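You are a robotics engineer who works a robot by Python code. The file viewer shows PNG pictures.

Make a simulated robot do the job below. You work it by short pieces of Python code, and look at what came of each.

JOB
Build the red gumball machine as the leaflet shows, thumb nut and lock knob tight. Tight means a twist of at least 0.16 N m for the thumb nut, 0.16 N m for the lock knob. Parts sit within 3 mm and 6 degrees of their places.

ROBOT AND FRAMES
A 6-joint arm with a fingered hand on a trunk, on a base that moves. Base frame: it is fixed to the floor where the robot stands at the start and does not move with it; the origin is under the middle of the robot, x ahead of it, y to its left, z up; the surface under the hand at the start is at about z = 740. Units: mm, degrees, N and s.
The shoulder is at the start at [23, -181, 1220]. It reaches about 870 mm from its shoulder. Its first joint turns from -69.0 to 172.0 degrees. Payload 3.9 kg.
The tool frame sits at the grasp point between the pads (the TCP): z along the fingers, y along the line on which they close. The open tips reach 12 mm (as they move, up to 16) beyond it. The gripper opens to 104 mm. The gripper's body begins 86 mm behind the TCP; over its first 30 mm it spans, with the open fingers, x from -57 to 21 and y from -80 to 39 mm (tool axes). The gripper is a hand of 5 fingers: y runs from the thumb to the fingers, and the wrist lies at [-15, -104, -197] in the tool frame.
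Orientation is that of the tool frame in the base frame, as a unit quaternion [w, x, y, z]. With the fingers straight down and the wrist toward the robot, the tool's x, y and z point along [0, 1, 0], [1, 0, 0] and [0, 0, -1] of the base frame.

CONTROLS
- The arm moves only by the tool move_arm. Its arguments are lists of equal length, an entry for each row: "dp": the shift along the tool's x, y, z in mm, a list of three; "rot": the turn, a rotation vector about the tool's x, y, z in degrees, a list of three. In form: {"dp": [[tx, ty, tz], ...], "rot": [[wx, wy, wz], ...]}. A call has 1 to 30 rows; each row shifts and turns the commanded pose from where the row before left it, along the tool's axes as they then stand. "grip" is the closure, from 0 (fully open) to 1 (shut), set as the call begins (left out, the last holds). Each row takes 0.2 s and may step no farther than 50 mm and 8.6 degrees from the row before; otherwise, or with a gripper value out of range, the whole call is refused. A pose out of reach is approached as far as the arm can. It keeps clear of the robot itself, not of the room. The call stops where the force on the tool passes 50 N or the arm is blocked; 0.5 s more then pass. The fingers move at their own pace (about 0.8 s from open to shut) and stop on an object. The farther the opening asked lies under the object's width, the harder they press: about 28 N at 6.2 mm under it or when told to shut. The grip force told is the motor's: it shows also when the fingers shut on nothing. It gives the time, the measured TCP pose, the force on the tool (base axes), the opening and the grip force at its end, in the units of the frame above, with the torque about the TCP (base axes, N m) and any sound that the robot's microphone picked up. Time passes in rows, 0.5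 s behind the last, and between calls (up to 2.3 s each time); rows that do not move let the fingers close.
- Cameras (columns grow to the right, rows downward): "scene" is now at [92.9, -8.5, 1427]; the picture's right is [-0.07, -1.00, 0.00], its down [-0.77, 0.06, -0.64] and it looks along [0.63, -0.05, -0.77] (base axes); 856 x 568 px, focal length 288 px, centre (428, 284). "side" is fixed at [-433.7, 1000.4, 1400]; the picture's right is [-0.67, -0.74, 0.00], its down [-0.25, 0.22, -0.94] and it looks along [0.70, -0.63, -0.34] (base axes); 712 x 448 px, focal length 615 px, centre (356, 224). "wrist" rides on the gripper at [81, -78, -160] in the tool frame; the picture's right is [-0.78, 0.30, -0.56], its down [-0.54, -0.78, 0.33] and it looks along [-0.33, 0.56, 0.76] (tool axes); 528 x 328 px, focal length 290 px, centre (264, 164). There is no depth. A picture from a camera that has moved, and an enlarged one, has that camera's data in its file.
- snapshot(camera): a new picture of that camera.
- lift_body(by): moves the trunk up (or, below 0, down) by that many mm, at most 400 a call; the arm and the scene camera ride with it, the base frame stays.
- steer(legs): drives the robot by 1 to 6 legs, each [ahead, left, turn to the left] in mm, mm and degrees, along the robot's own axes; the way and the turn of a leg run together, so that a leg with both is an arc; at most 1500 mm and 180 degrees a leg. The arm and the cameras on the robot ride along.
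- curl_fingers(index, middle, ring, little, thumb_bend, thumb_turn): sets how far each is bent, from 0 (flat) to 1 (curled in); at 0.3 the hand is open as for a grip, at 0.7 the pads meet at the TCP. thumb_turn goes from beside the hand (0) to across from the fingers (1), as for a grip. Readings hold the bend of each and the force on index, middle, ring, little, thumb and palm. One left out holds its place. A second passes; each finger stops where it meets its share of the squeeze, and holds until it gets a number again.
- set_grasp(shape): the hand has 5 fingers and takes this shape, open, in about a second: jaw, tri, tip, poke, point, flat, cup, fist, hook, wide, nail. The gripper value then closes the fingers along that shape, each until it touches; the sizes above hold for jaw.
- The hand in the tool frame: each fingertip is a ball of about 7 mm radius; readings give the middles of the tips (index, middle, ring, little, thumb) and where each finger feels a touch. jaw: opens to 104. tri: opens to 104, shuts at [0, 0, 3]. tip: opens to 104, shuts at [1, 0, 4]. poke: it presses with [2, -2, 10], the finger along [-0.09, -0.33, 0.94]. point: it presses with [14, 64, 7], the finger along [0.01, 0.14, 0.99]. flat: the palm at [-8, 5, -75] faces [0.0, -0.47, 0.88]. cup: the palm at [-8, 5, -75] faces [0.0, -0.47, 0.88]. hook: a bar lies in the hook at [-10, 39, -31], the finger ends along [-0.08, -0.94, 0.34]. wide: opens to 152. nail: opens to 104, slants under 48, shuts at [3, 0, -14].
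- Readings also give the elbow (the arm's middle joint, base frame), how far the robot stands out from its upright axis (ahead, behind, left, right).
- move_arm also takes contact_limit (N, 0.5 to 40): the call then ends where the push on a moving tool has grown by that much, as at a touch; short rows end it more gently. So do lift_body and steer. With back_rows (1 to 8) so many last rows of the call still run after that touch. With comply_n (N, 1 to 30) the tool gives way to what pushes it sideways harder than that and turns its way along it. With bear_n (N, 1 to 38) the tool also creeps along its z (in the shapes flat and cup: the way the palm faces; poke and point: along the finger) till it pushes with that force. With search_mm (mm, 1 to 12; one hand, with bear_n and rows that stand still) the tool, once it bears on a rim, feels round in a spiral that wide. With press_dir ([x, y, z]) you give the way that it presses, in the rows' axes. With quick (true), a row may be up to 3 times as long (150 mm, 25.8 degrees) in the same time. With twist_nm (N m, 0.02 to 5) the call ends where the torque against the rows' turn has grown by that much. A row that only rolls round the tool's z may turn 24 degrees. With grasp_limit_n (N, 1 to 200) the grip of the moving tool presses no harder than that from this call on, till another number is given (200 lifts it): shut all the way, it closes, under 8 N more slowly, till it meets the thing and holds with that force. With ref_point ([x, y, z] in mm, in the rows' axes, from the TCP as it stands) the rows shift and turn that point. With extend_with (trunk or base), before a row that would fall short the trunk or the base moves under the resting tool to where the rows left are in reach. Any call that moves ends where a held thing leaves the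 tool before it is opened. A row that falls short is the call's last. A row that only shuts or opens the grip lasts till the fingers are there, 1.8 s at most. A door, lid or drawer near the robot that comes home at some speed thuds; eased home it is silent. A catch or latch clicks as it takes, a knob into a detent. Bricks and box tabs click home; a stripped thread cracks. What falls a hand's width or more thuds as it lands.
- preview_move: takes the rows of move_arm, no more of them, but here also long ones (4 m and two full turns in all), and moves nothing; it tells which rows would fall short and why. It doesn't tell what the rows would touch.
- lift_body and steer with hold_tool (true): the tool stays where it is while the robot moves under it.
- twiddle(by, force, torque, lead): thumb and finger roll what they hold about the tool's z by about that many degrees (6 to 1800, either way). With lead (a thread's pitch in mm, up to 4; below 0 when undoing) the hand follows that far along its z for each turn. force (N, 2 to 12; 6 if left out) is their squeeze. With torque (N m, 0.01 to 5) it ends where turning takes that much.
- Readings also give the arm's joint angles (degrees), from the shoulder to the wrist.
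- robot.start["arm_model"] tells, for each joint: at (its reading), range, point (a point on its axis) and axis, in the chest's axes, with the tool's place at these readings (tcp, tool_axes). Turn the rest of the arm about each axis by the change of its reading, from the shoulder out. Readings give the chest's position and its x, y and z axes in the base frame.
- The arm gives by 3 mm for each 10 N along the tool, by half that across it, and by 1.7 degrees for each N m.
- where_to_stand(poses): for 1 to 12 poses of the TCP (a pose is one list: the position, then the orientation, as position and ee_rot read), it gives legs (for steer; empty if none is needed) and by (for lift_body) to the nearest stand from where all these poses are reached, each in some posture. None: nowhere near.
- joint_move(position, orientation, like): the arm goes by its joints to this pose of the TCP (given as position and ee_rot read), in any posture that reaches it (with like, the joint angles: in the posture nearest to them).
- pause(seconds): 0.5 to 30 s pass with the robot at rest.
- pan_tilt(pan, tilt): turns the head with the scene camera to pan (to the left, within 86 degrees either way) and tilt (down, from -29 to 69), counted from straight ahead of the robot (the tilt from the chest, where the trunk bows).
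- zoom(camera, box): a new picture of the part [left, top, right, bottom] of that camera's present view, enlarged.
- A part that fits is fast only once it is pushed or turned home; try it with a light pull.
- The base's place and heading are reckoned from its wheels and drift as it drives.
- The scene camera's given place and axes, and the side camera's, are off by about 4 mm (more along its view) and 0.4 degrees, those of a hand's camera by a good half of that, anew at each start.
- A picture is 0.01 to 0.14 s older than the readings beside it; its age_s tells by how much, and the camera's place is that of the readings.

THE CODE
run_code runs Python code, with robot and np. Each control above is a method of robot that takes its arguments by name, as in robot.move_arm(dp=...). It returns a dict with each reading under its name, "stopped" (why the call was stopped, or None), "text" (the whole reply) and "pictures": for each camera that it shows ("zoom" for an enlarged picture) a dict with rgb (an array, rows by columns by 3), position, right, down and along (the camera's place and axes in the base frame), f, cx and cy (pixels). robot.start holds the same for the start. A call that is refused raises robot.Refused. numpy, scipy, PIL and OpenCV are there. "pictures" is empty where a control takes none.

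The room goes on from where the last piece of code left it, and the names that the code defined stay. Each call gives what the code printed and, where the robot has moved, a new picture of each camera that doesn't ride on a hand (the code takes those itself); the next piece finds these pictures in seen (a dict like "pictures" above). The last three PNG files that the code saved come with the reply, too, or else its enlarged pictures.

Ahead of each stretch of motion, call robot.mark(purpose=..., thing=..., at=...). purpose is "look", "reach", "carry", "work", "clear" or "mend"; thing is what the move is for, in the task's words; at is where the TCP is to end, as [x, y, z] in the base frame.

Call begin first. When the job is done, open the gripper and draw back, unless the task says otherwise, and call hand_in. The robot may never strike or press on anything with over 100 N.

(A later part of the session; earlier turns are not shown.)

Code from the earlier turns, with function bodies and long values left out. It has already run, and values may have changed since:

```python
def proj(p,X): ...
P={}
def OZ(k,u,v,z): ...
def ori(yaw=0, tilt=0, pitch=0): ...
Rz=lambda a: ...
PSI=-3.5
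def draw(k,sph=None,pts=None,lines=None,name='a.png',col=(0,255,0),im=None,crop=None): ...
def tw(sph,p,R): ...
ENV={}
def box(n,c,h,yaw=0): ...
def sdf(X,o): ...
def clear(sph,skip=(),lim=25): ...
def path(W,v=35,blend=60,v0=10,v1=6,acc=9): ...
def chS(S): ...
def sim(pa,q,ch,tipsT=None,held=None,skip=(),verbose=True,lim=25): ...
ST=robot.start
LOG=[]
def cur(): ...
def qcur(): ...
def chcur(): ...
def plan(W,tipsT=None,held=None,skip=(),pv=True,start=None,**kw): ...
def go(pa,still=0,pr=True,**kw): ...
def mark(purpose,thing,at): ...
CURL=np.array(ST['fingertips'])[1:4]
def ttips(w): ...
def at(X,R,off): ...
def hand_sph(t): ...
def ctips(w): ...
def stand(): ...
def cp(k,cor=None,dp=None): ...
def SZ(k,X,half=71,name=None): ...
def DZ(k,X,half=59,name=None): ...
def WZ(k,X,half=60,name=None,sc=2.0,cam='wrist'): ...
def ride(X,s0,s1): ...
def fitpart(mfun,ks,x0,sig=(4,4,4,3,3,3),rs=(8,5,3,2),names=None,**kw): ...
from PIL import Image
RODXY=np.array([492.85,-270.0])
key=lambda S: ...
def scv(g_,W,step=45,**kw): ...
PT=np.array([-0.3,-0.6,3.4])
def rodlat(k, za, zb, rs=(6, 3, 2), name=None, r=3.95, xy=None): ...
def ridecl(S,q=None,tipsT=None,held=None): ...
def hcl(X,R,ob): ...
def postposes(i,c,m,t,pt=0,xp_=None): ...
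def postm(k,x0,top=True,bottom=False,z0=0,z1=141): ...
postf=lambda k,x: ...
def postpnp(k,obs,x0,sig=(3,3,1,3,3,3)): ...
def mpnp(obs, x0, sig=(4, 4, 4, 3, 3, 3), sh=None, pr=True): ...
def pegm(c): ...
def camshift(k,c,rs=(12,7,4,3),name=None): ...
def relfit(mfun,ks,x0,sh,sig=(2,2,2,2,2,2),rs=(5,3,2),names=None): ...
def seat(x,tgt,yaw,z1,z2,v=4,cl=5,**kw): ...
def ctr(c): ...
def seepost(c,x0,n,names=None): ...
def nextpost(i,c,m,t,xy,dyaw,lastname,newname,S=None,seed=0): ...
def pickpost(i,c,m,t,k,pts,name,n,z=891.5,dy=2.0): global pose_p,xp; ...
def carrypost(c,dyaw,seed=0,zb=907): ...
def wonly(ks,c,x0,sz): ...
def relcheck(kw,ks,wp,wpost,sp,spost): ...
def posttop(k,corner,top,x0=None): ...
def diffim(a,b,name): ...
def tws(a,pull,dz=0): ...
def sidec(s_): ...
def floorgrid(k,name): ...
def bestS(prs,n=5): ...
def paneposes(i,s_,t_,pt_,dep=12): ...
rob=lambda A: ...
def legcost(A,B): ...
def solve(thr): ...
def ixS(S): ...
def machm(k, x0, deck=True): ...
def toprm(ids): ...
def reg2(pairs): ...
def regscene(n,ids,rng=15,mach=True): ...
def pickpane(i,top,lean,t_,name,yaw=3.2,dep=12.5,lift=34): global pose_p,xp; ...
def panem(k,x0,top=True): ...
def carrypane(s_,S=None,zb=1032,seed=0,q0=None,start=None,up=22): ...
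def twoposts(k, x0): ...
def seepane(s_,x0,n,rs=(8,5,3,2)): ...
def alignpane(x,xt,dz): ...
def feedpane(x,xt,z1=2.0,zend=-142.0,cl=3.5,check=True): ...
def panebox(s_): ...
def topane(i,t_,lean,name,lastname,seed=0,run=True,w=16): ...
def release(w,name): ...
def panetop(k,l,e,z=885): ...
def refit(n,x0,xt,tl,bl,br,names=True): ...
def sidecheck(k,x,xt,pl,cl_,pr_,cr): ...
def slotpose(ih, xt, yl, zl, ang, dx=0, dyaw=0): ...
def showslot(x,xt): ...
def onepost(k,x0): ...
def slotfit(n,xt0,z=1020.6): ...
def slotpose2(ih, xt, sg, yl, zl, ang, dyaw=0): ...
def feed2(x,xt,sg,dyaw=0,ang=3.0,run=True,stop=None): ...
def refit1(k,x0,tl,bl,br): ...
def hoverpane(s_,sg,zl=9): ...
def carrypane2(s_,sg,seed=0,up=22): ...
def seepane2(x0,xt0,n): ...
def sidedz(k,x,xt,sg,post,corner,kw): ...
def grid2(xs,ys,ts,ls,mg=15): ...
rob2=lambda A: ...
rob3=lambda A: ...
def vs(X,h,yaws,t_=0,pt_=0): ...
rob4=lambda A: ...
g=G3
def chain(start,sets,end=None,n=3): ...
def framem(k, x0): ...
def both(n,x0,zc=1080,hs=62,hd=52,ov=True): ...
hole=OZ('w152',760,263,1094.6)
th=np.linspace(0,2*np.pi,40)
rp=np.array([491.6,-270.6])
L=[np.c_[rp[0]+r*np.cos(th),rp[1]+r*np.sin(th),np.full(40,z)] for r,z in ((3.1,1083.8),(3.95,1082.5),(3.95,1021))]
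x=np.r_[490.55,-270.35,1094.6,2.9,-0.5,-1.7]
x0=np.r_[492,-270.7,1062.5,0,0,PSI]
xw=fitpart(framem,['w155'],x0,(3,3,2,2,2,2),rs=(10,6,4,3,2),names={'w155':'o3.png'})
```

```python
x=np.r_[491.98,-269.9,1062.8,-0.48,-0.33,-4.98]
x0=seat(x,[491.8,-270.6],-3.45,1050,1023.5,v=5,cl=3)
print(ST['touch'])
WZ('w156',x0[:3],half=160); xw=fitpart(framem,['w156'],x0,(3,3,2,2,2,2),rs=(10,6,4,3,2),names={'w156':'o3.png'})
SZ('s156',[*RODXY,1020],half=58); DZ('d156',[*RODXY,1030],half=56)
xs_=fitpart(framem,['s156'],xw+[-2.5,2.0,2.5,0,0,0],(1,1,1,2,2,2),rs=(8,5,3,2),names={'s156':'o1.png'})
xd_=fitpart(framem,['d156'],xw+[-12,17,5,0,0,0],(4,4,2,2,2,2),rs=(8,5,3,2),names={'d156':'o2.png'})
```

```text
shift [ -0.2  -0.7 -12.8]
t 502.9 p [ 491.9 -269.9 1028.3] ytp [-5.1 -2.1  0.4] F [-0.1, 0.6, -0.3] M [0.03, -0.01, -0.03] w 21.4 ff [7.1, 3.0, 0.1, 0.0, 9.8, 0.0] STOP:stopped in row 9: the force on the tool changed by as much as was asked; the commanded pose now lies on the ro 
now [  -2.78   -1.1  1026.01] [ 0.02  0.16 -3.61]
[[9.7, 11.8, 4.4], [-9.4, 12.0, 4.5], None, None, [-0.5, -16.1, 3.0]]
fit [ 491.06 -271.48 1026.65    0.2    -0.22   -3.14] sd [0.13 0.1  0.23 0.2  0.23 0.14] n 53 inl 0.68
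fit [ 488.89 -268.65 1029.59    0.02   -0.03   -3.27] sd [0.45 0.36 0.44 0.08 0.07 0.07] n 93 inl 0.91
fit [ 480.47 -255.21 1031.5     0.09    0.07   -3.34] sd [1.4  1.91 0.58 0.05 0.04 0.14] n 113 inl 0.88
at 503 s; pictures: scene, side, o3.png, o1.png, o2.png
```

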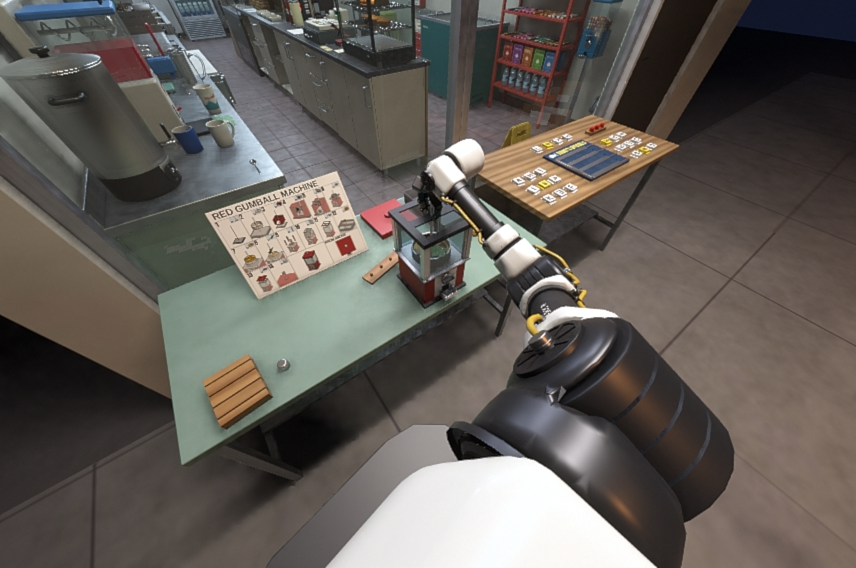

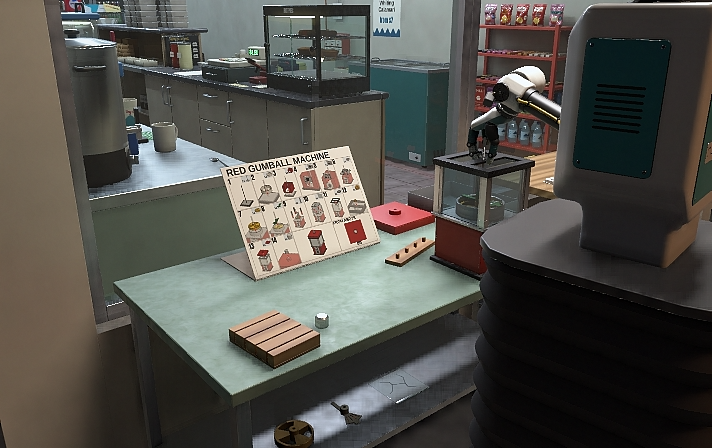

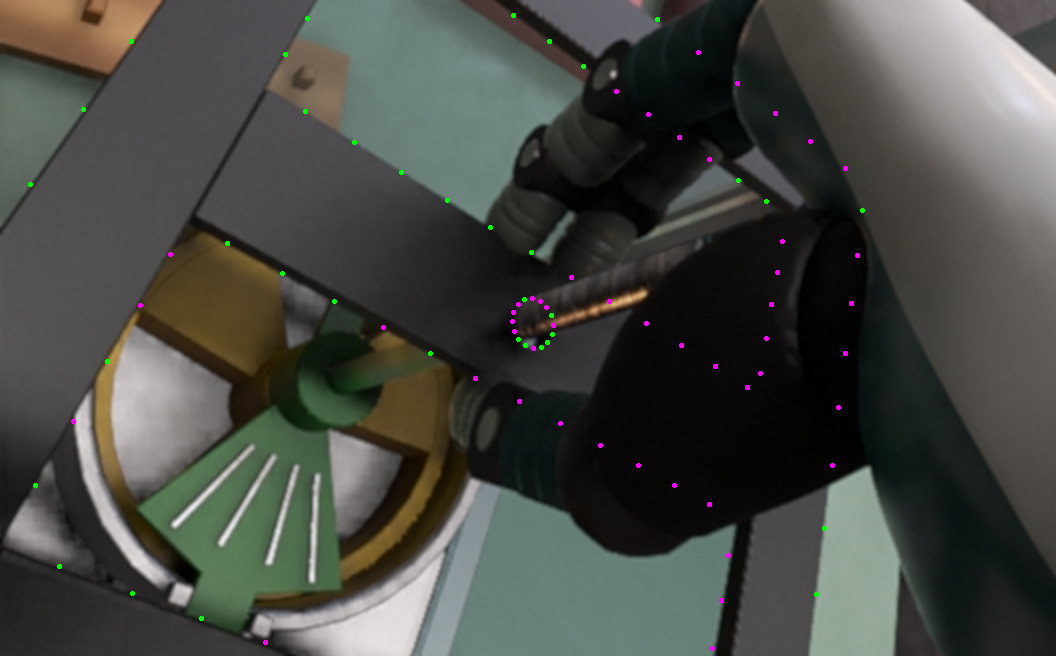

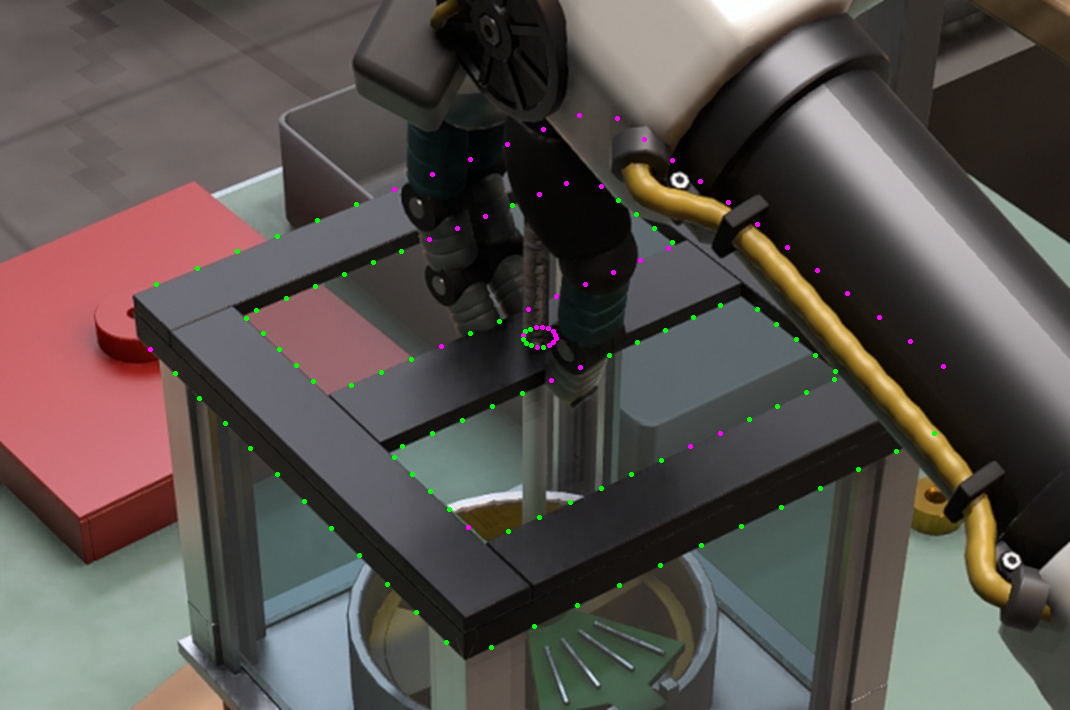

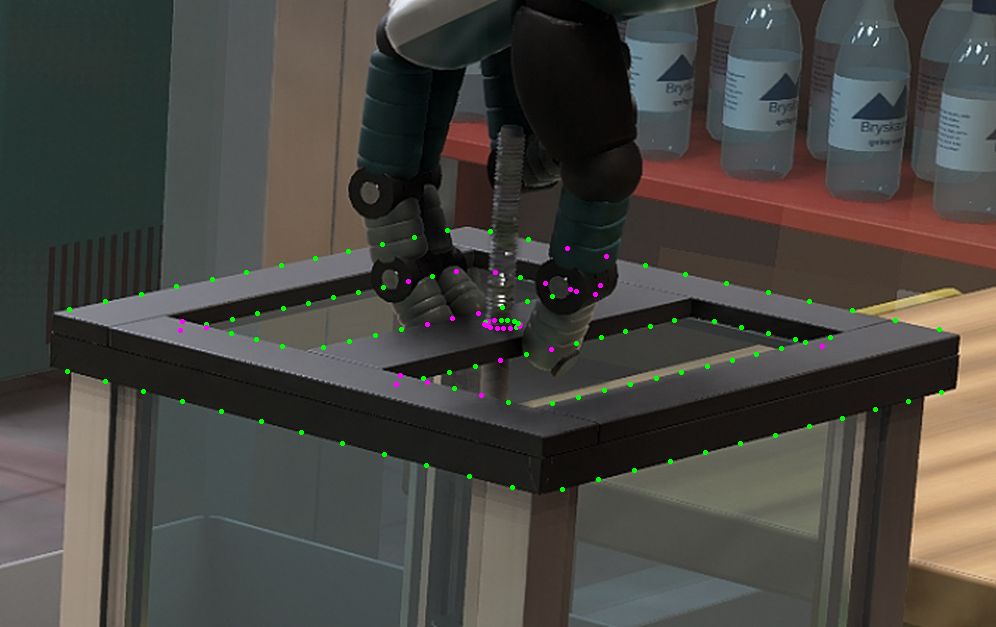

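```python
XFT=np.r_[RODXY,1026.8,0,0,PSI]
box('frametop',[*RODXY,1019],[91,91,7.8],PSI)
SZ('s157',[850,120,830],half=45,name='a.png'); SZ('s157b',[890,-90,900],half=42,name='b.png')
NUT=np.array([579.1,-573.6,749.5]); yaws=[-60,-45,-30,-15,0,15,30,45,60,75,90]
VN=np.array([scv(g,[(at(NUT+[0,0,110],R,PT),R),(at(NUT,R,PT),R)],step=110) for R in [ori(a,0,0) for a in yaws]])
for a,v in zip(yaws,VN):
    ok=v>=24
    if ok.any():
        c=legcost(stand()[None],g[ok])[0]; j=np.argsort(c)[:3]; R=ori(a); cl=clear(tw(hand_sph(ttips(45)),at(NUT,R,PT),R),('nut','table'),40)
        print(a,v.max().round(),[(g[ok][i,:3].astype(int).tolist(),round(c[i]),round(v[ok][i])) for i in j],cl)
    else: print(a,v.max().round())
print(CURL, ttips(27))
```

```text
-60 33.0 [([55, -50, 22], 491, 25), ([55, -80, 22], 518, 26), ([10, -80, 26], 521, 24)] {'tray': 28.2}
-45 42.0 [([55, -20, 18], 445, 24), ([55, -50, 14], 451, 27), ([40, -80, 10], 452, 25)] {'tray': 20.7}
-30 47.0 [([55, -20, 10], 405, 28), ([40, -50, 6], 410, 26), ([55, -50, 6], 417, 31)] {'tray': 15.5}
-15 48.0 [([55, -20, 10], 405, 26), ([40, -50, 6], 410, 24), ([55, -50, 6], 417, 32)] {'tray': 13.1}
0 43.0 [([55, -50, 10], 431, 30), ([40, -80, 6], 437, 29), ([55, -80, 6], 443, 37)] {'tray': 13.5}
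15 45.0 [([55, -80, 10], 458, 30), ([40, -110, 6], 465, 28), ([55, -110, 6], 471, 36)] {'tray': 16.9}
30 49.0 [([55, -110, 10], 485, 25), ([55, -140, 6], 498, 33), ([55, -110, 14], 505, 31)] {'tray': 13.3}
45 52.0 [([55, -170, 6], 526, 26), ([55, -140, 14], 533, 24), ([55, -170, 10], 541, 33)] {'tray': 9.0}
60 52.0 [([55, -200, 10], 569, 24), ([55, -230, 6], 583, 29), ([55, -200, 14], 589, 32)] {'tray': 7.9}
75 48.0 [([55, -260, 10], 626, 27), ([55, -230, 18], 638, 31), ([55, -290, 6], 640, 25)] {'tray': 10.0}
90 44.0 [([55, -260, 22], 686, 31), ([55, -290, 18], 695, 27), ([40, -260, 26], 702, 25)] {'tray': 14.7}
[[ -8.9  -2.8 -43.3]
 [-24.9  -8.  -49.7]
 [-36.2  -9.2 -54.6]] [[  0.    20.5    6.82]
 [ -8.9   -2.8  -43.3 ]
 [-24.9   -8.   -49.7 ]
 [-36.2   -9.2  -54.6 ]
 [  0.   -21.5    5.82]]
at 503 s; pictures: a.png, b.png
```

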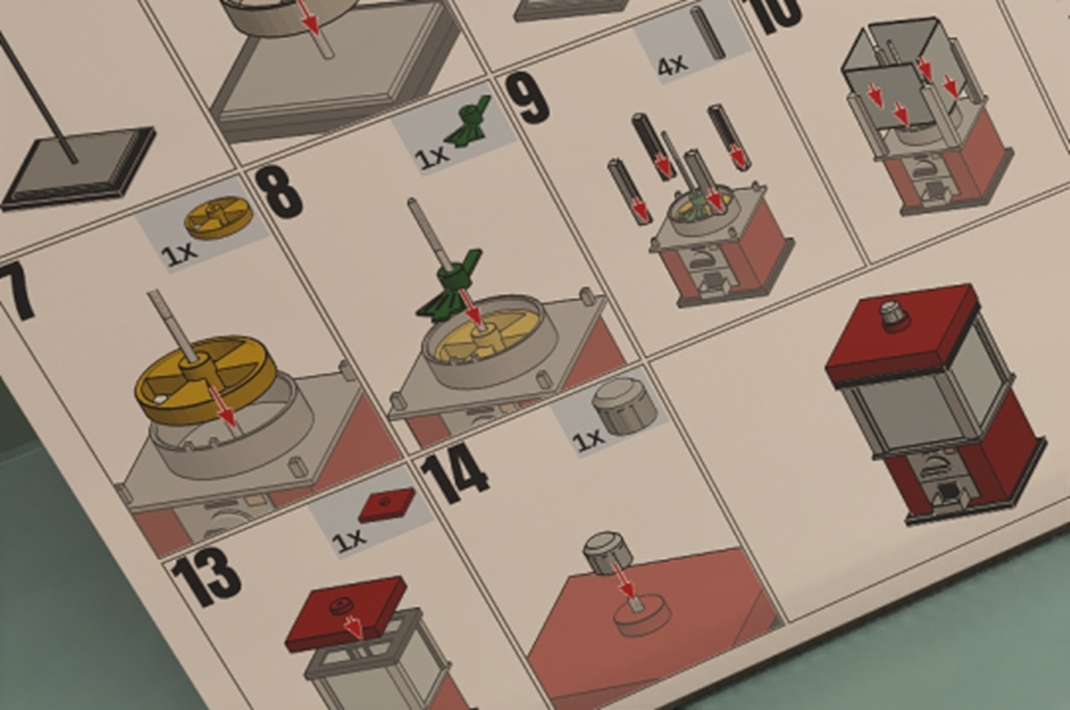

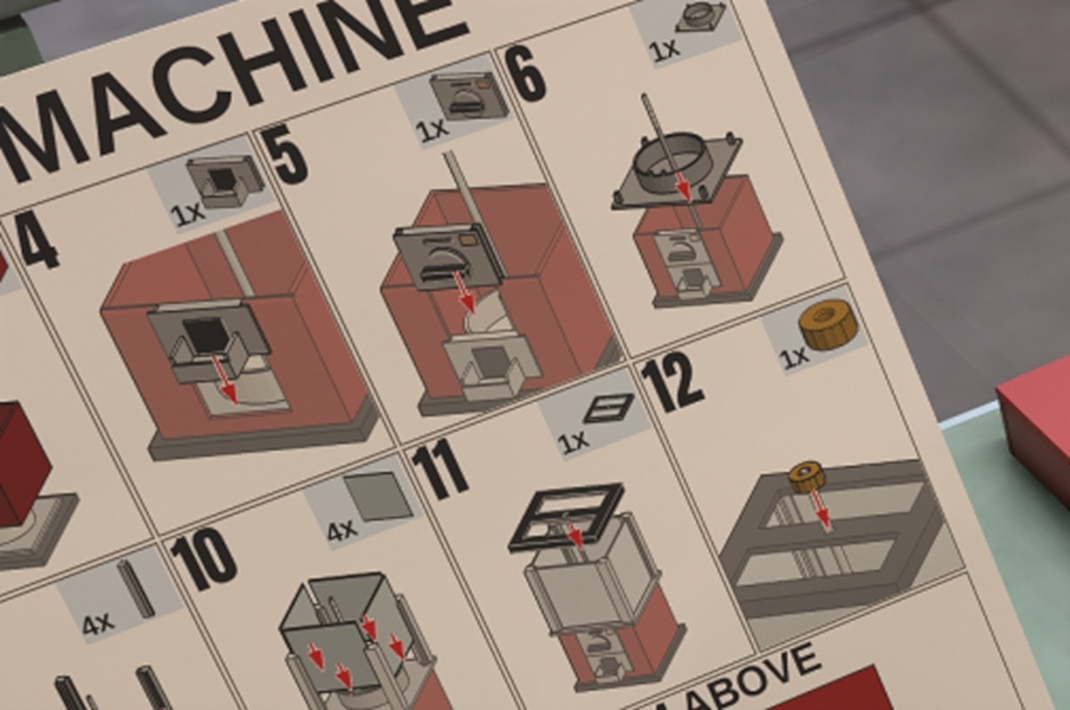

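```python
ys=[-50,-35,-20,-5,10,25,40]
VS=np.array([scv(g,[(np.r_[RODXY,1115],R),(np.r_[RODXY,1036],R)],step=80) for R in [ori(a,0,0) for a in ys]])
pk=VN[1:7].max(0)
for i,a in enumerate(ys):
    s2=np.minimum(pk,VS[i]); j=s2.argmax(); print(a,'both',g[j,:3],s2[j].round(),'screw best',VS[i].max().round(),g[VS[i].argmax(),:3])
rob=VS[2:5].min(0); 
chain(stand(),[('pick',VN[2:5].max(0),26),('screw',rob,22)],end=[15,-430,65,96],n=6)
for S in [(-80,220,6),(-80,190,6),(-80,250,6),(-65,190,6),(-50,190,2),(-35,190,2),(-35,220,2)]:
    j=np.argmin(np.abs(g[:,:3]-S).sum(1)); print(g[j],VS[:,j].round())
T_=[(r['width'],np.round(r['fingertips'],1).tolist()) for r in LOG if r['fingertips'][1][2]<-30]
T_.sort(key=lambda t:t[0]); 
for t in T_[::max(1,len(T_)//10)]: print(t)
```

```text
-50 both [-110. -290.   22.] 5.0 screw best 37.0 [-110.  370.   14.]
-35 both [-110. -320.   26.] 8.0 screw best 39.0 [-95. 370.  10.]
-20 both [-110. -440.   38.] 10.0 screw best 39.0 [-110.  340.   10.]
-5 both [-110. -440.   38.] 12.0 screw best 36.0 [-110.  310.   10.]
10 both [-110. -200.   38.] 17.0 screw best 34.0 [-65. 250.   6.]
25 both [-110. -200.   34.] 21.0 screw best 33.0 [-80. 130.  10.]
40 both [-110. -200.   34.] 23.0 screw best 33.0 [-95. -20.  18.]
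1706 [('pick', [40, -20, 14], 27), ('screw', [-110, 130, 14], 24)]
1747 [('pick', [55, -20, 10], 28), ('screw', [-80, 160, 10], 25)]
1758 [('pick', [40, -20, 14], 27), ('screw', [-110, 160, 14], 24)]
1763 [('pick', [55, -20, 10], 28), ('screw', [-35, 160, 6], 23)]
1763 [('pick', [55, -20, 10], 28), ('screw', [-95, 160, 10], 23)]
1777 [('pick', [55, -20, 10], 28), ('screw', [-110, 160, 10], 23)]
[-80. 220.   6.  96.] [16. 21. 27. 31. 31. 26. 18.]
[-80. 190.   6.  96.] [13. 18. 23. 28. 30. 26. 19.]
[-80. 250.   6.  96.] [19. 24. 29. 32. 31. 25. 17.]
[-65. 190.   6.  96.] [11. 17. 24. 30. 32. 29. 21.]
[-50. 190.   2.  96.] [11. 15. 20. 25. 27. 24. 17.]
[-35. 190.   2.  96.] [ 9. 14. 21. 27. 29. 26. 19.]
[-35. 220.   2.  96.] [12. 18. 24. 30. 31. 26. 18.]
(9.8, [[1.3, 9.2, 4.0], [-8.9, -1.5, -58.8], [-25.1, -3.7, -65.5], [-37.1, -5.1, -70.5], [-0.9, -14.7, 1.8]])
(13.5, [[1.1, 14.3, 3.8], [-9.3, -2.5, -59.1], [-24.8, -4.5, -65.3], [-36.3, -5.9, -70.2], [2.8, -16.2, 2.8]])
(14.6, [[1.1, 14.3, 3.8], [-9.3, -2.5, -59.1], [-24.8, -4.5, -65.3], [-36.3, -5.9, -70.2], [-0.6, -17.5, 2.1]])
(16.2, [[1.4, 12.7, 4.0], [-8.1, -3.5, -57.1], [-25.9, -5.0, -65.3], [-36.6, -5.2, -70.5], [0.9, -18.5, 2.7]])
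(16.5, [[1.4, 12.7, 4.0], [-8.1, -3.5, -57.1], [-24.5, -5.0, -64.4], [-36.6, -5.2, -70.5], [0.9, -18.5, 2.7]])
(21.6, [[1.9, 16.0, 4.3], [-8.1, -3.1, -59.0], [-25.7, -5.0, -64.9], [-37.1, -4.0, -71.3], [0.8, -17.9, 3.4]])
(32.5, [[5.2, 31.6, 4.7], [-8.9, -1.5, -58.8], [-25.1, -3.7, -65.5], [-37.1, -5.1, -70.5], [-2.0, -14.9, 0.8]])
(41.8, [[0.5, 28.5, 4.0], [-9.2, -4.1, -48.0], [-24.9, -7.1, -54.4], [-36.1, -8.8, -61.8], [0.3, -28.8, 2.9]])
(43.1, [[0.3, 28.6, 4.0], [-9.4, -4.4, -46.1], [-25.3, -7.6, -55.0], [-36.6, -7.8, -62.0], [-0.1, -29.0, 2.4]])
(43.5, [[-0.2, 28.1, 4.1], [-9.2, -3.9, -47.5], [-25.2, -7.2, -55.0], [-35.8, -7.5, -62.0], [0.2, -28.6, 3.7]])
(46.4, [[0.0, 29.7, 3.9], [-8.9, -4.4, -46.7], [-25.5, -7.2, -55.6], [-35.7, -7.2, -61.7], [-0.2, -31.3, 3.5]])
at 503 s; pictures: none, as the robot has not moved
```

```python
g_all=g
g=np.array([[x,y,h,l] for x in (-125,-110,-95,-80) for y in range(-320,-99,20) for h in range(22,51,3) for l in (60,96,125)],float); KG=key(g); IX={k:i for i,k in enumerate(KG)}
yp=[-45,-30,-15,0,15,30,45]; ys=[10,20,30,40,50,60]
VN=np.array([scv(g,[(at(NUT+[0,0,110],R,PT),R),(at(NUT,R,PT),R)],step=110) for R in [ori(a,0,0) for a in yp]])
VS=np.array([scv(g,[(np.r_[RODXY,1112],R),(np.r_[RODXY,1036],R)],step=80) for R in [ori(a,0,0) for a in ys]])
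for l in (60,96,125):
  for nm,sl in (('20-40',slice(1,4)),('30-50',slice(2,5))):
    s2=np.minimum(VN.max(0),VS[sl].min(0))*(g[:,3]==l)
    for j in np.argsort(-s2)[:3]: print(nm,g[j],'pick',VN[:,j].round(),'screw',VS[:,j].round())
```

```text
20-40 [-125. -180.   34.   60.] pick [19. 26. 28. 21.  0.  0.  0.] screw [ 9. 20. 24. 19. 18. 21.]
20-40 [-110. -160.   31.   60.] pick [21. 27. 28. 21.  0.  0.  0.] screw [ 8. 19. 23. 22. 21. 24.]
20-40 [ -95. -140.   28.   60.] pick [21. 27. 27. 19.  0.  0.  0.] screw [ 7. 18. 21. 24. 23. 26.]
30-50 [-125. -220.   37.   60.] pick [32. 32. 26. 21. 19.  0.  0.] screw [ 4. 13. 23. 25. 22. 23.]
30-50 [-110. -200.   34.   60.] pick [33. 34. 28. 23. 21.  0.  0.] screw [ 3. 12. 21. 23. 24. 25.]
30-50 [ -95. -140.   28.   60.] pick [21. 27. 27. 19.  0.  0.  0.] screw [ 7. 18. 21. 24. 23. 26.]
20-40 [-125. -220.   37.   96.] pick [ 8. 19. 22. 16.  0.  0.  0.] screw [10. 19. 24. 25. 22. 23.]
20-40 [-110. -200.   34.   96.] pick [12. 21. 23. 18.  0.  0.  0.] screw [ 9. 18. 22. 23. 25. 25.]
20-40 [ -95. -180.   31.   96.] pick [15. 22. 24. 17.  0.  0.  0.] screw [ 8. 17. 20. 22. 24. 27.]
30-50 [-125. -260.   40.   96.] pick [24. 30. 29. 25. 24.  0.  0.] screw [ 7. 14. 23. 25. 27. 27.]
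30-50 [-125. -220.   37.   96.] pick [ 8. 19. 22. 16.  0.  0.  0.] screw [10. 19. 24. 25. 22. 23.]
30-50 [-110. -200.   34.   96.] pick [12. 21. 23. 18.  0.  0.  0.] screw [ 9. 18. 22. 23. 25. 25.]
20-40 [-125. -280.   43.  125.] pick [ 9. 20. 23. 20.  0.  0.  0.] screw [12. 19. 23. 24. 22. 20.]
20-40 [-110. -280.   43.  125.] pick [23. 29. 25. 20. 19.  0.  0.] screw [10. 19. 20. 21.  0.  0.]
20-40 [-110. -260.   40.  125.] pick [15. 23. 23. 21.  0.  0.  0.] screw [10. 18. 21. 22. 24. 23.]
30-50 [-125. -320.   46.  125.] pick [21. 28. 26. 21. 21.  0.  0.] screw [ 9. 15. 23. 25. 26. 27.]
30-50 [-125. -280.   43.  125.] pick [ 9. 20. 23. 20.  0.  0.  0.] screw [12. 19. 23. 24. 22. 20.]
30-50 [-125. -300.   43.  125.] pick [13. 23. 25. 21. 19.  0.  0.] screw [ 9. 15. 22. 26. 27. 30.]
at 503 s; pictures: none, as the robot has not moved
```

```python
vis=[]
for r in LOG:
    s_=tuple(np.round(np.array(r['robot x, y, heading'])/[10,10,1]).astype(int))
    if not vis or vis[-1]!=s_: vis.append(s_)
print([(int(a*10),int(b*10),int(c)) for a,b,c in vis])
print({k:v for k,v in ST.items() if 'out' in k or 'stand' in k})
g=np.array([[x,y,h,96] for x in range(-130,-84,10) for y in range(-320,-179,10) for h in np.arange(32,47.1,1)],float); KG=key(g); IX={k:i for i,k in enumerate(KG)}
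yp=[-30,-20]; ys=[28,38,50]
VN=np.array([scv(g,[(at(NUT+[0,0,110],R,PT),R),(at(NUT,R,PT),R)],step=110) for R in [ori(a,0,0) for a in yp]])
VS=np.array([scv(g,[(np.r_[RODXY,1112],R),(np.r_[RODXY,1036],R)],step=80) for R in [ori(a,0,0) for a in ys]])
from scipy.ndimage import minimum_filter
sh_=(5,15,16); a=np.minimum(minimum_filter(VN.max(0).reshape(sh_),3,mode='nearest'),minimum_filter(VS[1].reshape(sh_),3,mode='nearest')).ravel()
for j in np.argsort(-a)[:12]: print(g[j],a[j].round(1),VN[:,j].round(),VS[:,j].round())
```

```text
[(0, 0, 0), (-40, 330, 30), (-50, 330, -5), (50, 360, 61), (50, 360, -9), (90, 520, 10), (50, -50, 4), (90, 310, -4), (90, 310, -8), (90, 250, 12), (-130, 290, 22), (-110, 270, 21), (-120, 450, 22), (-130, 450, 30), (-80, 360, 0), (50, 390, 60), (-80, 220, 6)]
{"joints allow a turn about the tool's z of": [120.0, -60.0], 'stands out': [574.0, 293.0, 284.0, 602.0]}
[-130. -320.   45.   96.] 19.7 [37. 33.] [15. 23. 28.]
[-130. -250.   38.   96.] 19.4 [23. 26.] [19. 25. 29.]
[-130. -260.   39.   96.] 19.1 [26. 29.] [18. 25. 29.]
[-120. -320.   45.   96.] 19.1 [35. 30.] [15. 23. 25.]
[ -90. -210.   32.   96.] 18.9 [32. 31.] [16. 20. 23.]
[-130. -270.   40.   96.] 18.8 [29. 31.] [18. 25. 29.]
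[-100. -210.   32.   96.] 18.7 [27. 29.] [16. 23. 25.]
[-130. -280.   41.   96.] 18.4 [31. 32.] [17. 24. 28.]
[-130. -290.   42.   96.] 18.0 [33. 33.] [17. 24. 28.]
[-130. -240.   37.   96.] 18.0 [19. 22.] [19. 26. 30.]
[-110. -230.   35.   96.] 17.9 [28. 30.] [17. 23. 26.]
[-130. -300.   43.   96.] 17.6 [35. 34.] [16. 24. 28.]
at 503 s; pictures: none, as the robot has not moved
```

```python
T_=np.array([[-480,-300,0],[-400,-550,0],[-450,-50,0.]]); best=[]
for k in P:
    try: c=cp(k)
    except Exception as e: continue
    h,w=np.asarray(c['rgb']).shape[:2]; z=(T_-c['position'])@c['along']
    if (z>50).any():
        u=proj(c,T_); ok=(z>50)&(u[:,0]>0)&(u[:,0]<w)&(u[:,1]>0)&(u[:,1]<h)
        if ok.any(): best.append((k,ok.tolist(),c['position'].round().tolist()))
print(best[-20:])
```

```text
[('w45', [True, True, True], [561.0, -222.0, 1312.0]), ('w47', [True, True, True], [554.0, -216.0, 1294.0]), ('w49', [True, True, True], [556.0, -216.0, 1226.0]), ('w52', [True, True, True], [555.0, -218.0, 1095.0]), ('w53', [True, True, True], [555.0, -219.0, 1083.0]), ('w100a', [False, True, False], [645.0, -291.0, 1203.0]), ('w101a', [False, True, False], [640.0, -291.0, 1193.0]), ('w102a', [False, True, False], [650.0, -297.0, 1199.0]), ('w105', [False, True, False], [638.0, -299.0, 1178.0]), ('w106', [False, True, False], [639.0, -293.0, 1176.0]), ('w107', [False, True, False], [649.0, -312.0, 1174.0]), ('s108', [False, True, False], [145.0, 198.0, 1524.0]), ('w108', [True, True, True], [649.0, -312.0, 1174.0]), ('w113', [False, True, False], [537.0, -272.0, 1331.0]), ('w114a', [False, True, False], [537.0, -272.0, 1331.0]), ('w115a', [False, True, False], [529.0, -264.0, 1324.0]), ('w131a', [False, True, False], [529.0, -107.0, 1336.0]), ('w132a', [False, True, False], [536.0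, -110.0, 1330.0]), ('w133', [False, True, False], [548.0, -115.0, 1302.0]), ('w134', [False, True, False], [548.0, -113.0, 1181.0])]
at 503 s; pictures: none, as the robot has not moved
```

```python
def foot(S,z=0):
    V=np.array([[1,1],[-1,1],[-1,-1],[1,-1],[1,1]])*[293,284.]; X=V@Rz(S[2])[:2,:2].T+S[:2]
    return np.c_[np.vstack([np.linspace(X[i],X[i+1],10) for i in range(4)]),np.full(40,z)]
Sn=np.array([-110,-230,35,96.]); SL=np.array([15,-430,65,-90.])
for k,nm in (('w45','a.png'),('w108','b.png'),('s108','c.png')):
    c=cp(k); L=[foot(S) for S in (Sn,SL)]; L=[l[((l-c['position'])@c['along'])>50] for l in L]
    im=draw(k,lines=[l for l in L if len(l)>1],name=None); im=Image.fromarray((255*(np.asarray(im)/255.)**0.6).astype(np.uint8)); im.save(nm)
```

```text
at 503 s; pictures: a.png, b.png, c.png
```

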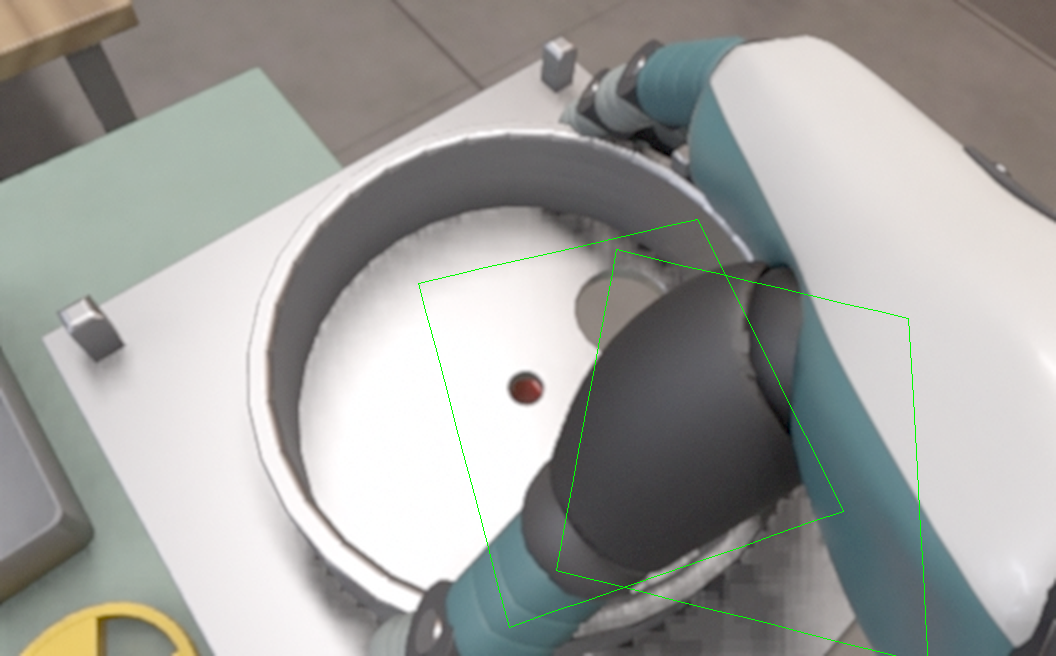

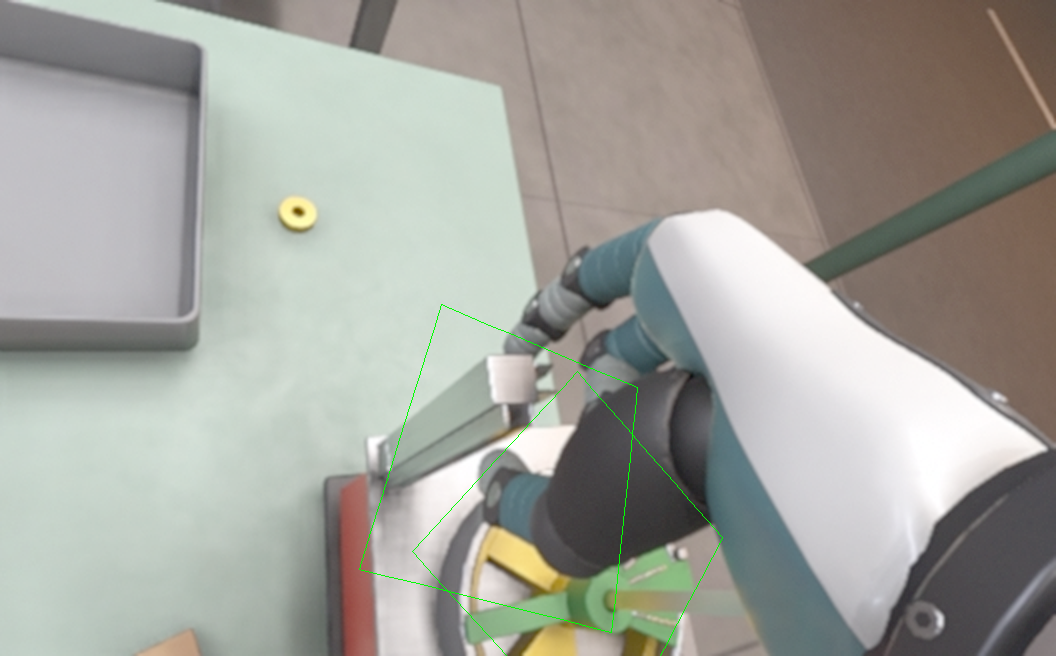

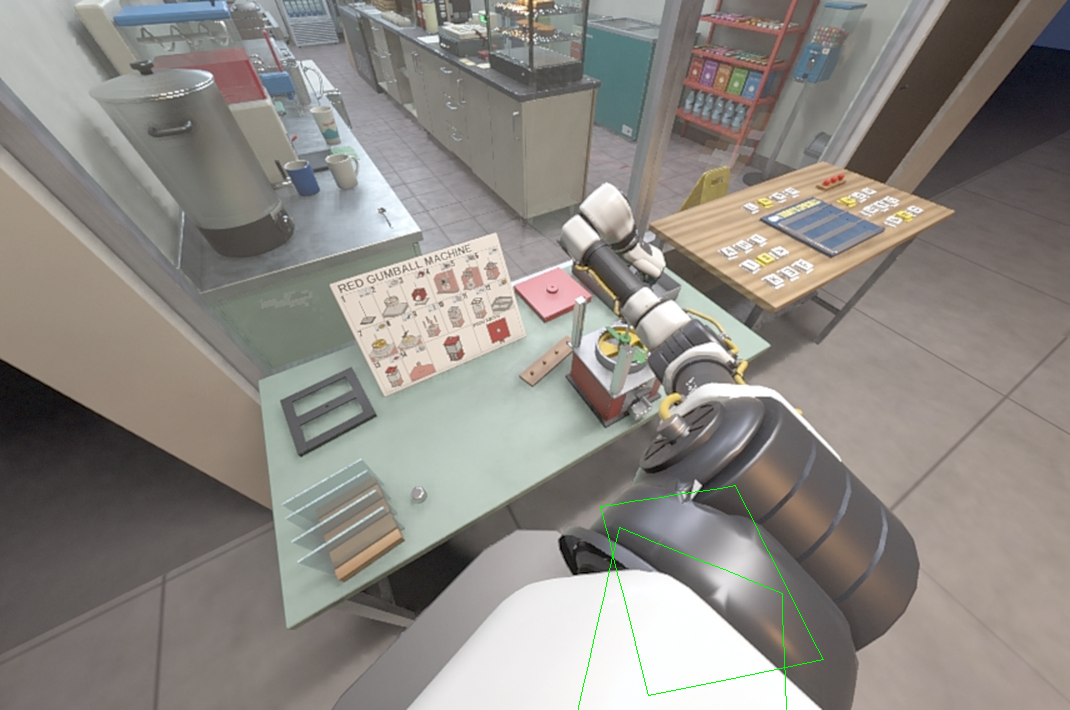

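```python
r=robot.snapshot(camera='scene'); pic=list(r['pictures'].values())[0]
ks=[k for k in P if k[0]=='s' and np.asarray(P[k]['rgb']).shape[1]>=856 and abs(P[k]['f']-288)<5]; print([(k,np.round(cp(k)['position']).tolist(),np.round(np.degrees(np.arctan2(cp(k)['along'][1],cp(k)['along'][0])))) for k in ks])
SZ('s158',[300,-300,800],half=500); c=cp('s158'); L=[foot(S) for S in (Sn,SL)]; L=[l[((l-c['position'])@c['along'])>50] for l in L]
im=draw('s158',lines=L,name=None); im=Image.fromarray((255*(np.asarray(im)/255.)**0.6).astype(np.uint8)); im.save('a.png')
```

```text
[('s_all', [94.0, -7.0, 1426.0], np.float64(-4.0)), ('s_0', [94.0, -7.0, 1426.0], np.float64(-4.0)), ('s108', [145.0, 198.0, 1524.0], np.float64(-33.0))]
at 503 s; pictures: a.png
```

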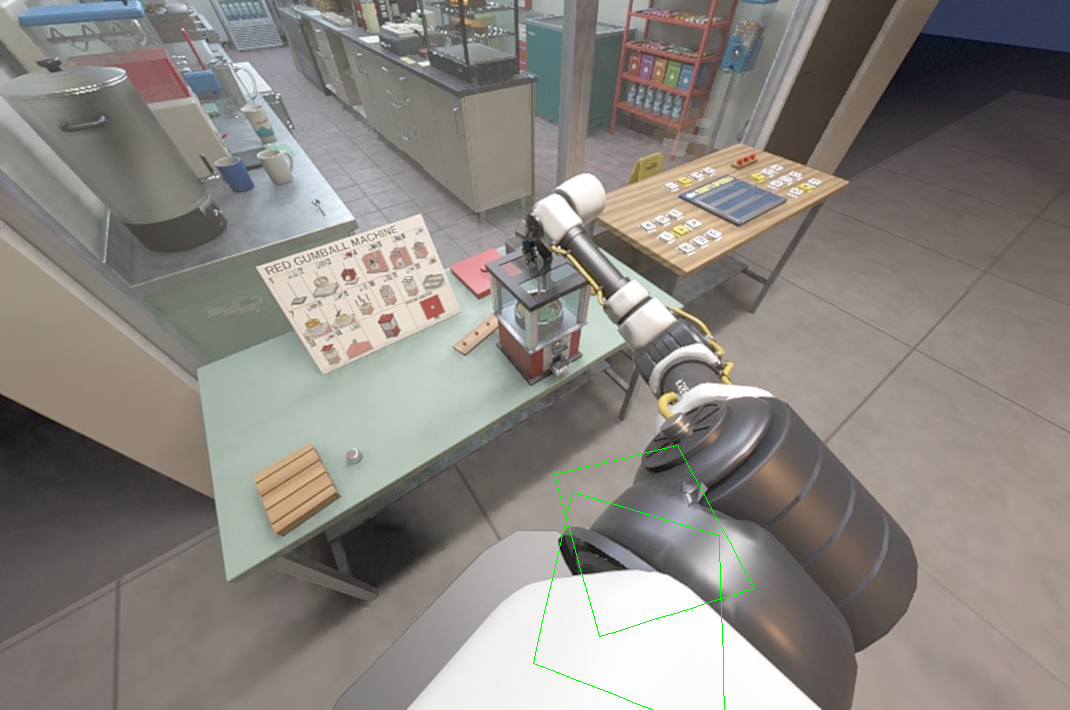

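```python
def setg(xs_,ys_,hs_,l=96):
    global g,KG,IX,GSH
    g=np.array([[x,y,h,l] for x in xs_ for y in ys_ for h in hs_],float); KG=key(g); IX={k:i for i,k in enumerate(KG)}; GSH=(len(xs_),len(ys_),len(hs_))
def robust(v): return minimum_filter(v.reshape(GSH),3,mode='nearest').ravel()
def basecl(S):
    V=np.array([[293,158],[293,-158],[170,-284],[-170,-284],[-293,-158],[-293,158],[-170,284],[170,284],[293,158.]]); X=V@Rz(S[2])[:2,:2].T+S[:2]
    X=np.vstack([np.linspace(X[i],X[i+1],12) for i in range(8)]); o=[]
    for nm,z in (('table',730),('bodyfront',800)): o.append(sdf(np.c_[X,np.full(len(X),z)],ENV[nm]).min())
    return np.round(o)
setg(range(10,61,10),range(-120,1,10),np.arange(3,14.1,1)); yp=[-25,-15,-5]
VN=np.array([scv(g,[(at(NUT+[0,0,110],R,PT),R),(at(NUT,R,PT),R)],step=110) for R in [ori(a,0,0) for a in yp]])
a=robust(VN[1]); c=legcost(stand()[None],g)[0]
for j in np.argsort(-np.minimum(a,24)*20+c+1000*(g[:,0]>45))[:6]: print(g[j],a[j].round(1),VN[:,j].round(),basecl(g[j]))
setg(range(-110,-19,10),range(120,251,10),np.arange(3,14.1,1)); ys=[-20,-5,10,20]
VS=np.array([scv(g,[(np.r_[RODXY,1112],R),(np.r_[RODXY,1036],R)],step=80) for R in [ori(a,0,0) for a in ys]])
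a=robust(VS[1:3].min(0)); c=legcost(np.array([[40,-70,7,96.]]),g)[0]
for j in np.argsort(-np.minimum(a,25)*20+c)[:6]: print(g[j],a[j].round(1),VS[:,j].round())
```

```text
[ 40. -70.   8.  96.] 24.4 [32. 32. 31.] [27. 40.]
[ 40. -80.   7.  96.] 26.7 [33. 33. 33.] [29. 32.]
[ 40. -80.   6.  96.] 24.8 [33. 33. 32.] [31. 31.]
[ 40. -70.   9.  96.] 26.3 [32. 32. 33.] [26. 41.]
[ 40. -60.  11.  96.] 25.5 [31. 31. 32.] [23. 49.]
[ 40. -50.  13.  96.] 24.1 [30. 29. 30.] [21. 55.]
[-20. 160.   3.  96.] 24.8 [19. 29. 34. 33.]
[-70. 170.   7.  96.] 25.4 [23. 30. 33. 32.]
[-80. 160.   8.  96.] 25.0 [22. 29. 32. 31.]
[-110.  120.   12.   96.] 25.5 [20. 27. 32. 32.]
[-70. 160.   7.  96.] 24.3 [21. 28. 32. 31.]
[-60. 170.   6.  96.] 24.8 [22. 29. 33. 32.]
at 503 s; pictures: none, as the robot has not moved
```

```python
S2=np.array([40,-70,8,96.]); p0,R0=cur()
Rv=ori(-14,0,0); W=[(p0+[0,0,68],R0,25),(np.array([488,-275,1135.]),Rv)]
pa=plan(W,tipsT=ctips(45),skip=('frametop',),v=25)
o=sim(pa,qcur(),chcur(),verbose=False); print(ridecl(S2,q=o['q'],tipsT=ttips(104)))
pv_=ride(pa[0][-1][None],stand(),S2)[0]; print(pv_)
Rg=ori(-15,0,0); pg=at(NUT,Rg,PT)
pb=path([(pv_,Rz(1.5)@Rv),(pg+[0,0,150],Rg,120),(pg,Rg)]); sim(pb,o['q'],chS(S2),ttips(45),skip=('nut','table'),lim=60);
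```

```text
rows 6 err 0.0 dq 4 |q6| 75 self 159 marg [ 91.  70.  55. 123.  25. 156.] end [ 37.  50.  89.  37. -90.  16.] {'arm': {}, 'hand': {'rod': 11.3}}
preview: every row is in reach
fingertips at the last pose, as now bent (base frame): [[503.0, -272.0, 1131.0], [500.0, -288.0, 1131.0], [474.0, -299.0, 1201.0], [470.0, -310.0, 1206.0], [465.0, -271.0, 1132.0]]
ride {'rod': 60.7}
60.7
[ 624.97 -538.71 1135.  ]
rows 14 err 0.0 dq 7 |q6| 35 self 101 marg [ 73.  56.  45. 122.  26. 148.] end [ 19.  33.  47.  33. -35.   0.] {'arm': {}, 'hand': {'tray': 13.1}}
at 503 s; pictures: scene, side
```

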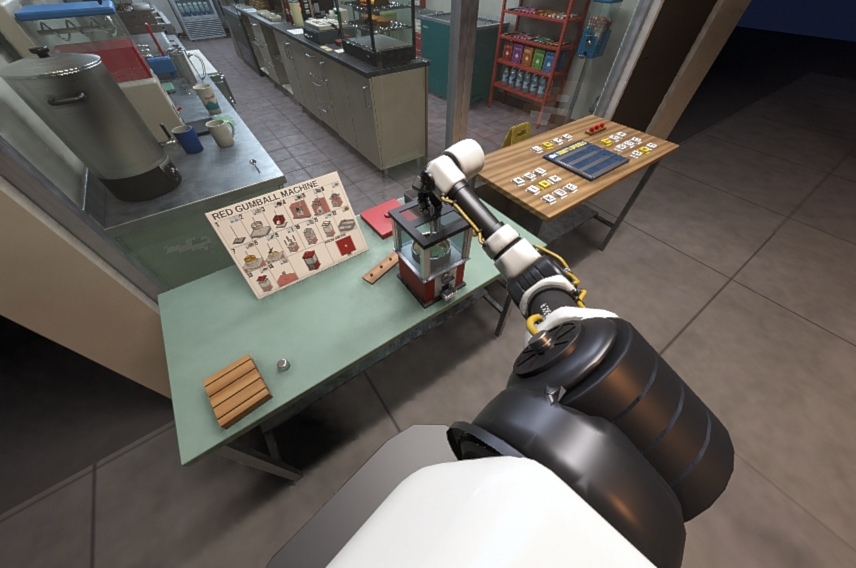

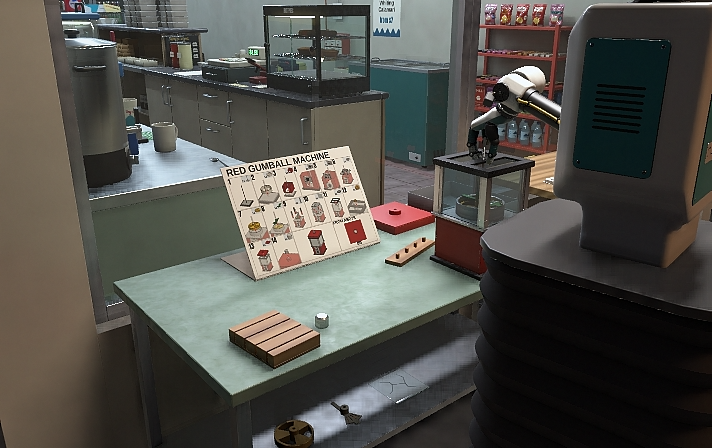

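```python
release(42,'black frame')
p0,R0=cur(); mark('clear','black frame',[488,-275,1125])
pa=path([cur(),(p0+[0,0,66],R0,22),(np.array([488,-275,1125.]),Rv)],v=25); go(pa)
SZ('s159',[*RODXY,1020],half=58); DZ('d159',[*RODXY,1030],half=56)
xs_=fitpart(framem,['s159'],XFT+[-3,1.5,2.5,0,0,0],(1,1,1,2,2,2),rs=(8,5,3,2),names={'s159':'o1.png'})
xd_=fitpart(framem,['d159'],XFT+[-12,15,4.7,0,0,0],(4,4,2,2,2,2),rs=(8,5,3,2),names={'d159':'o2.png'})
DZ('d159b',[*RODXY,1055],half=22,name='a.png')
```

```text
t 504.4 p [ 491.8 -270.1 1028.3] ytp [-4.9 -2.2  0.4] F [-0.3, -0.1, -1.5] M [-0.03, 0.0, 0.01] w 41.6 ff [0.1, 0.0, 0.0, 0.0, 0.0, 0.1]  {'mean force': [0.16, 0.09, 0.24]}
t 506.8 p [ 488.3 -275.4 1124.8] ytp [-14.    0.5   0.3] F [-0.7, -0.7, 0.1] M [-0.01, 0.0, 0.02] w 41.6 ff [0.0, 0.0, 0.0, 0.0, 0.1, 0.0]  
fit [ 489.72 -268.73 1029.13    0.05   -0.13   -3.33] sd [0.38 0.3  0.37 0.06 0.06 0.06] n 125 inl 0.89
fit [ 480.86 -254.99 1031.5     0.08    0.07   -3.4 ] sd [1.36 1.86 0.56 0.04 0.04 0.14] n 126 inl 0.94
at 507 s; pictures: scene, side, o1.png, o2.png, a.png
```

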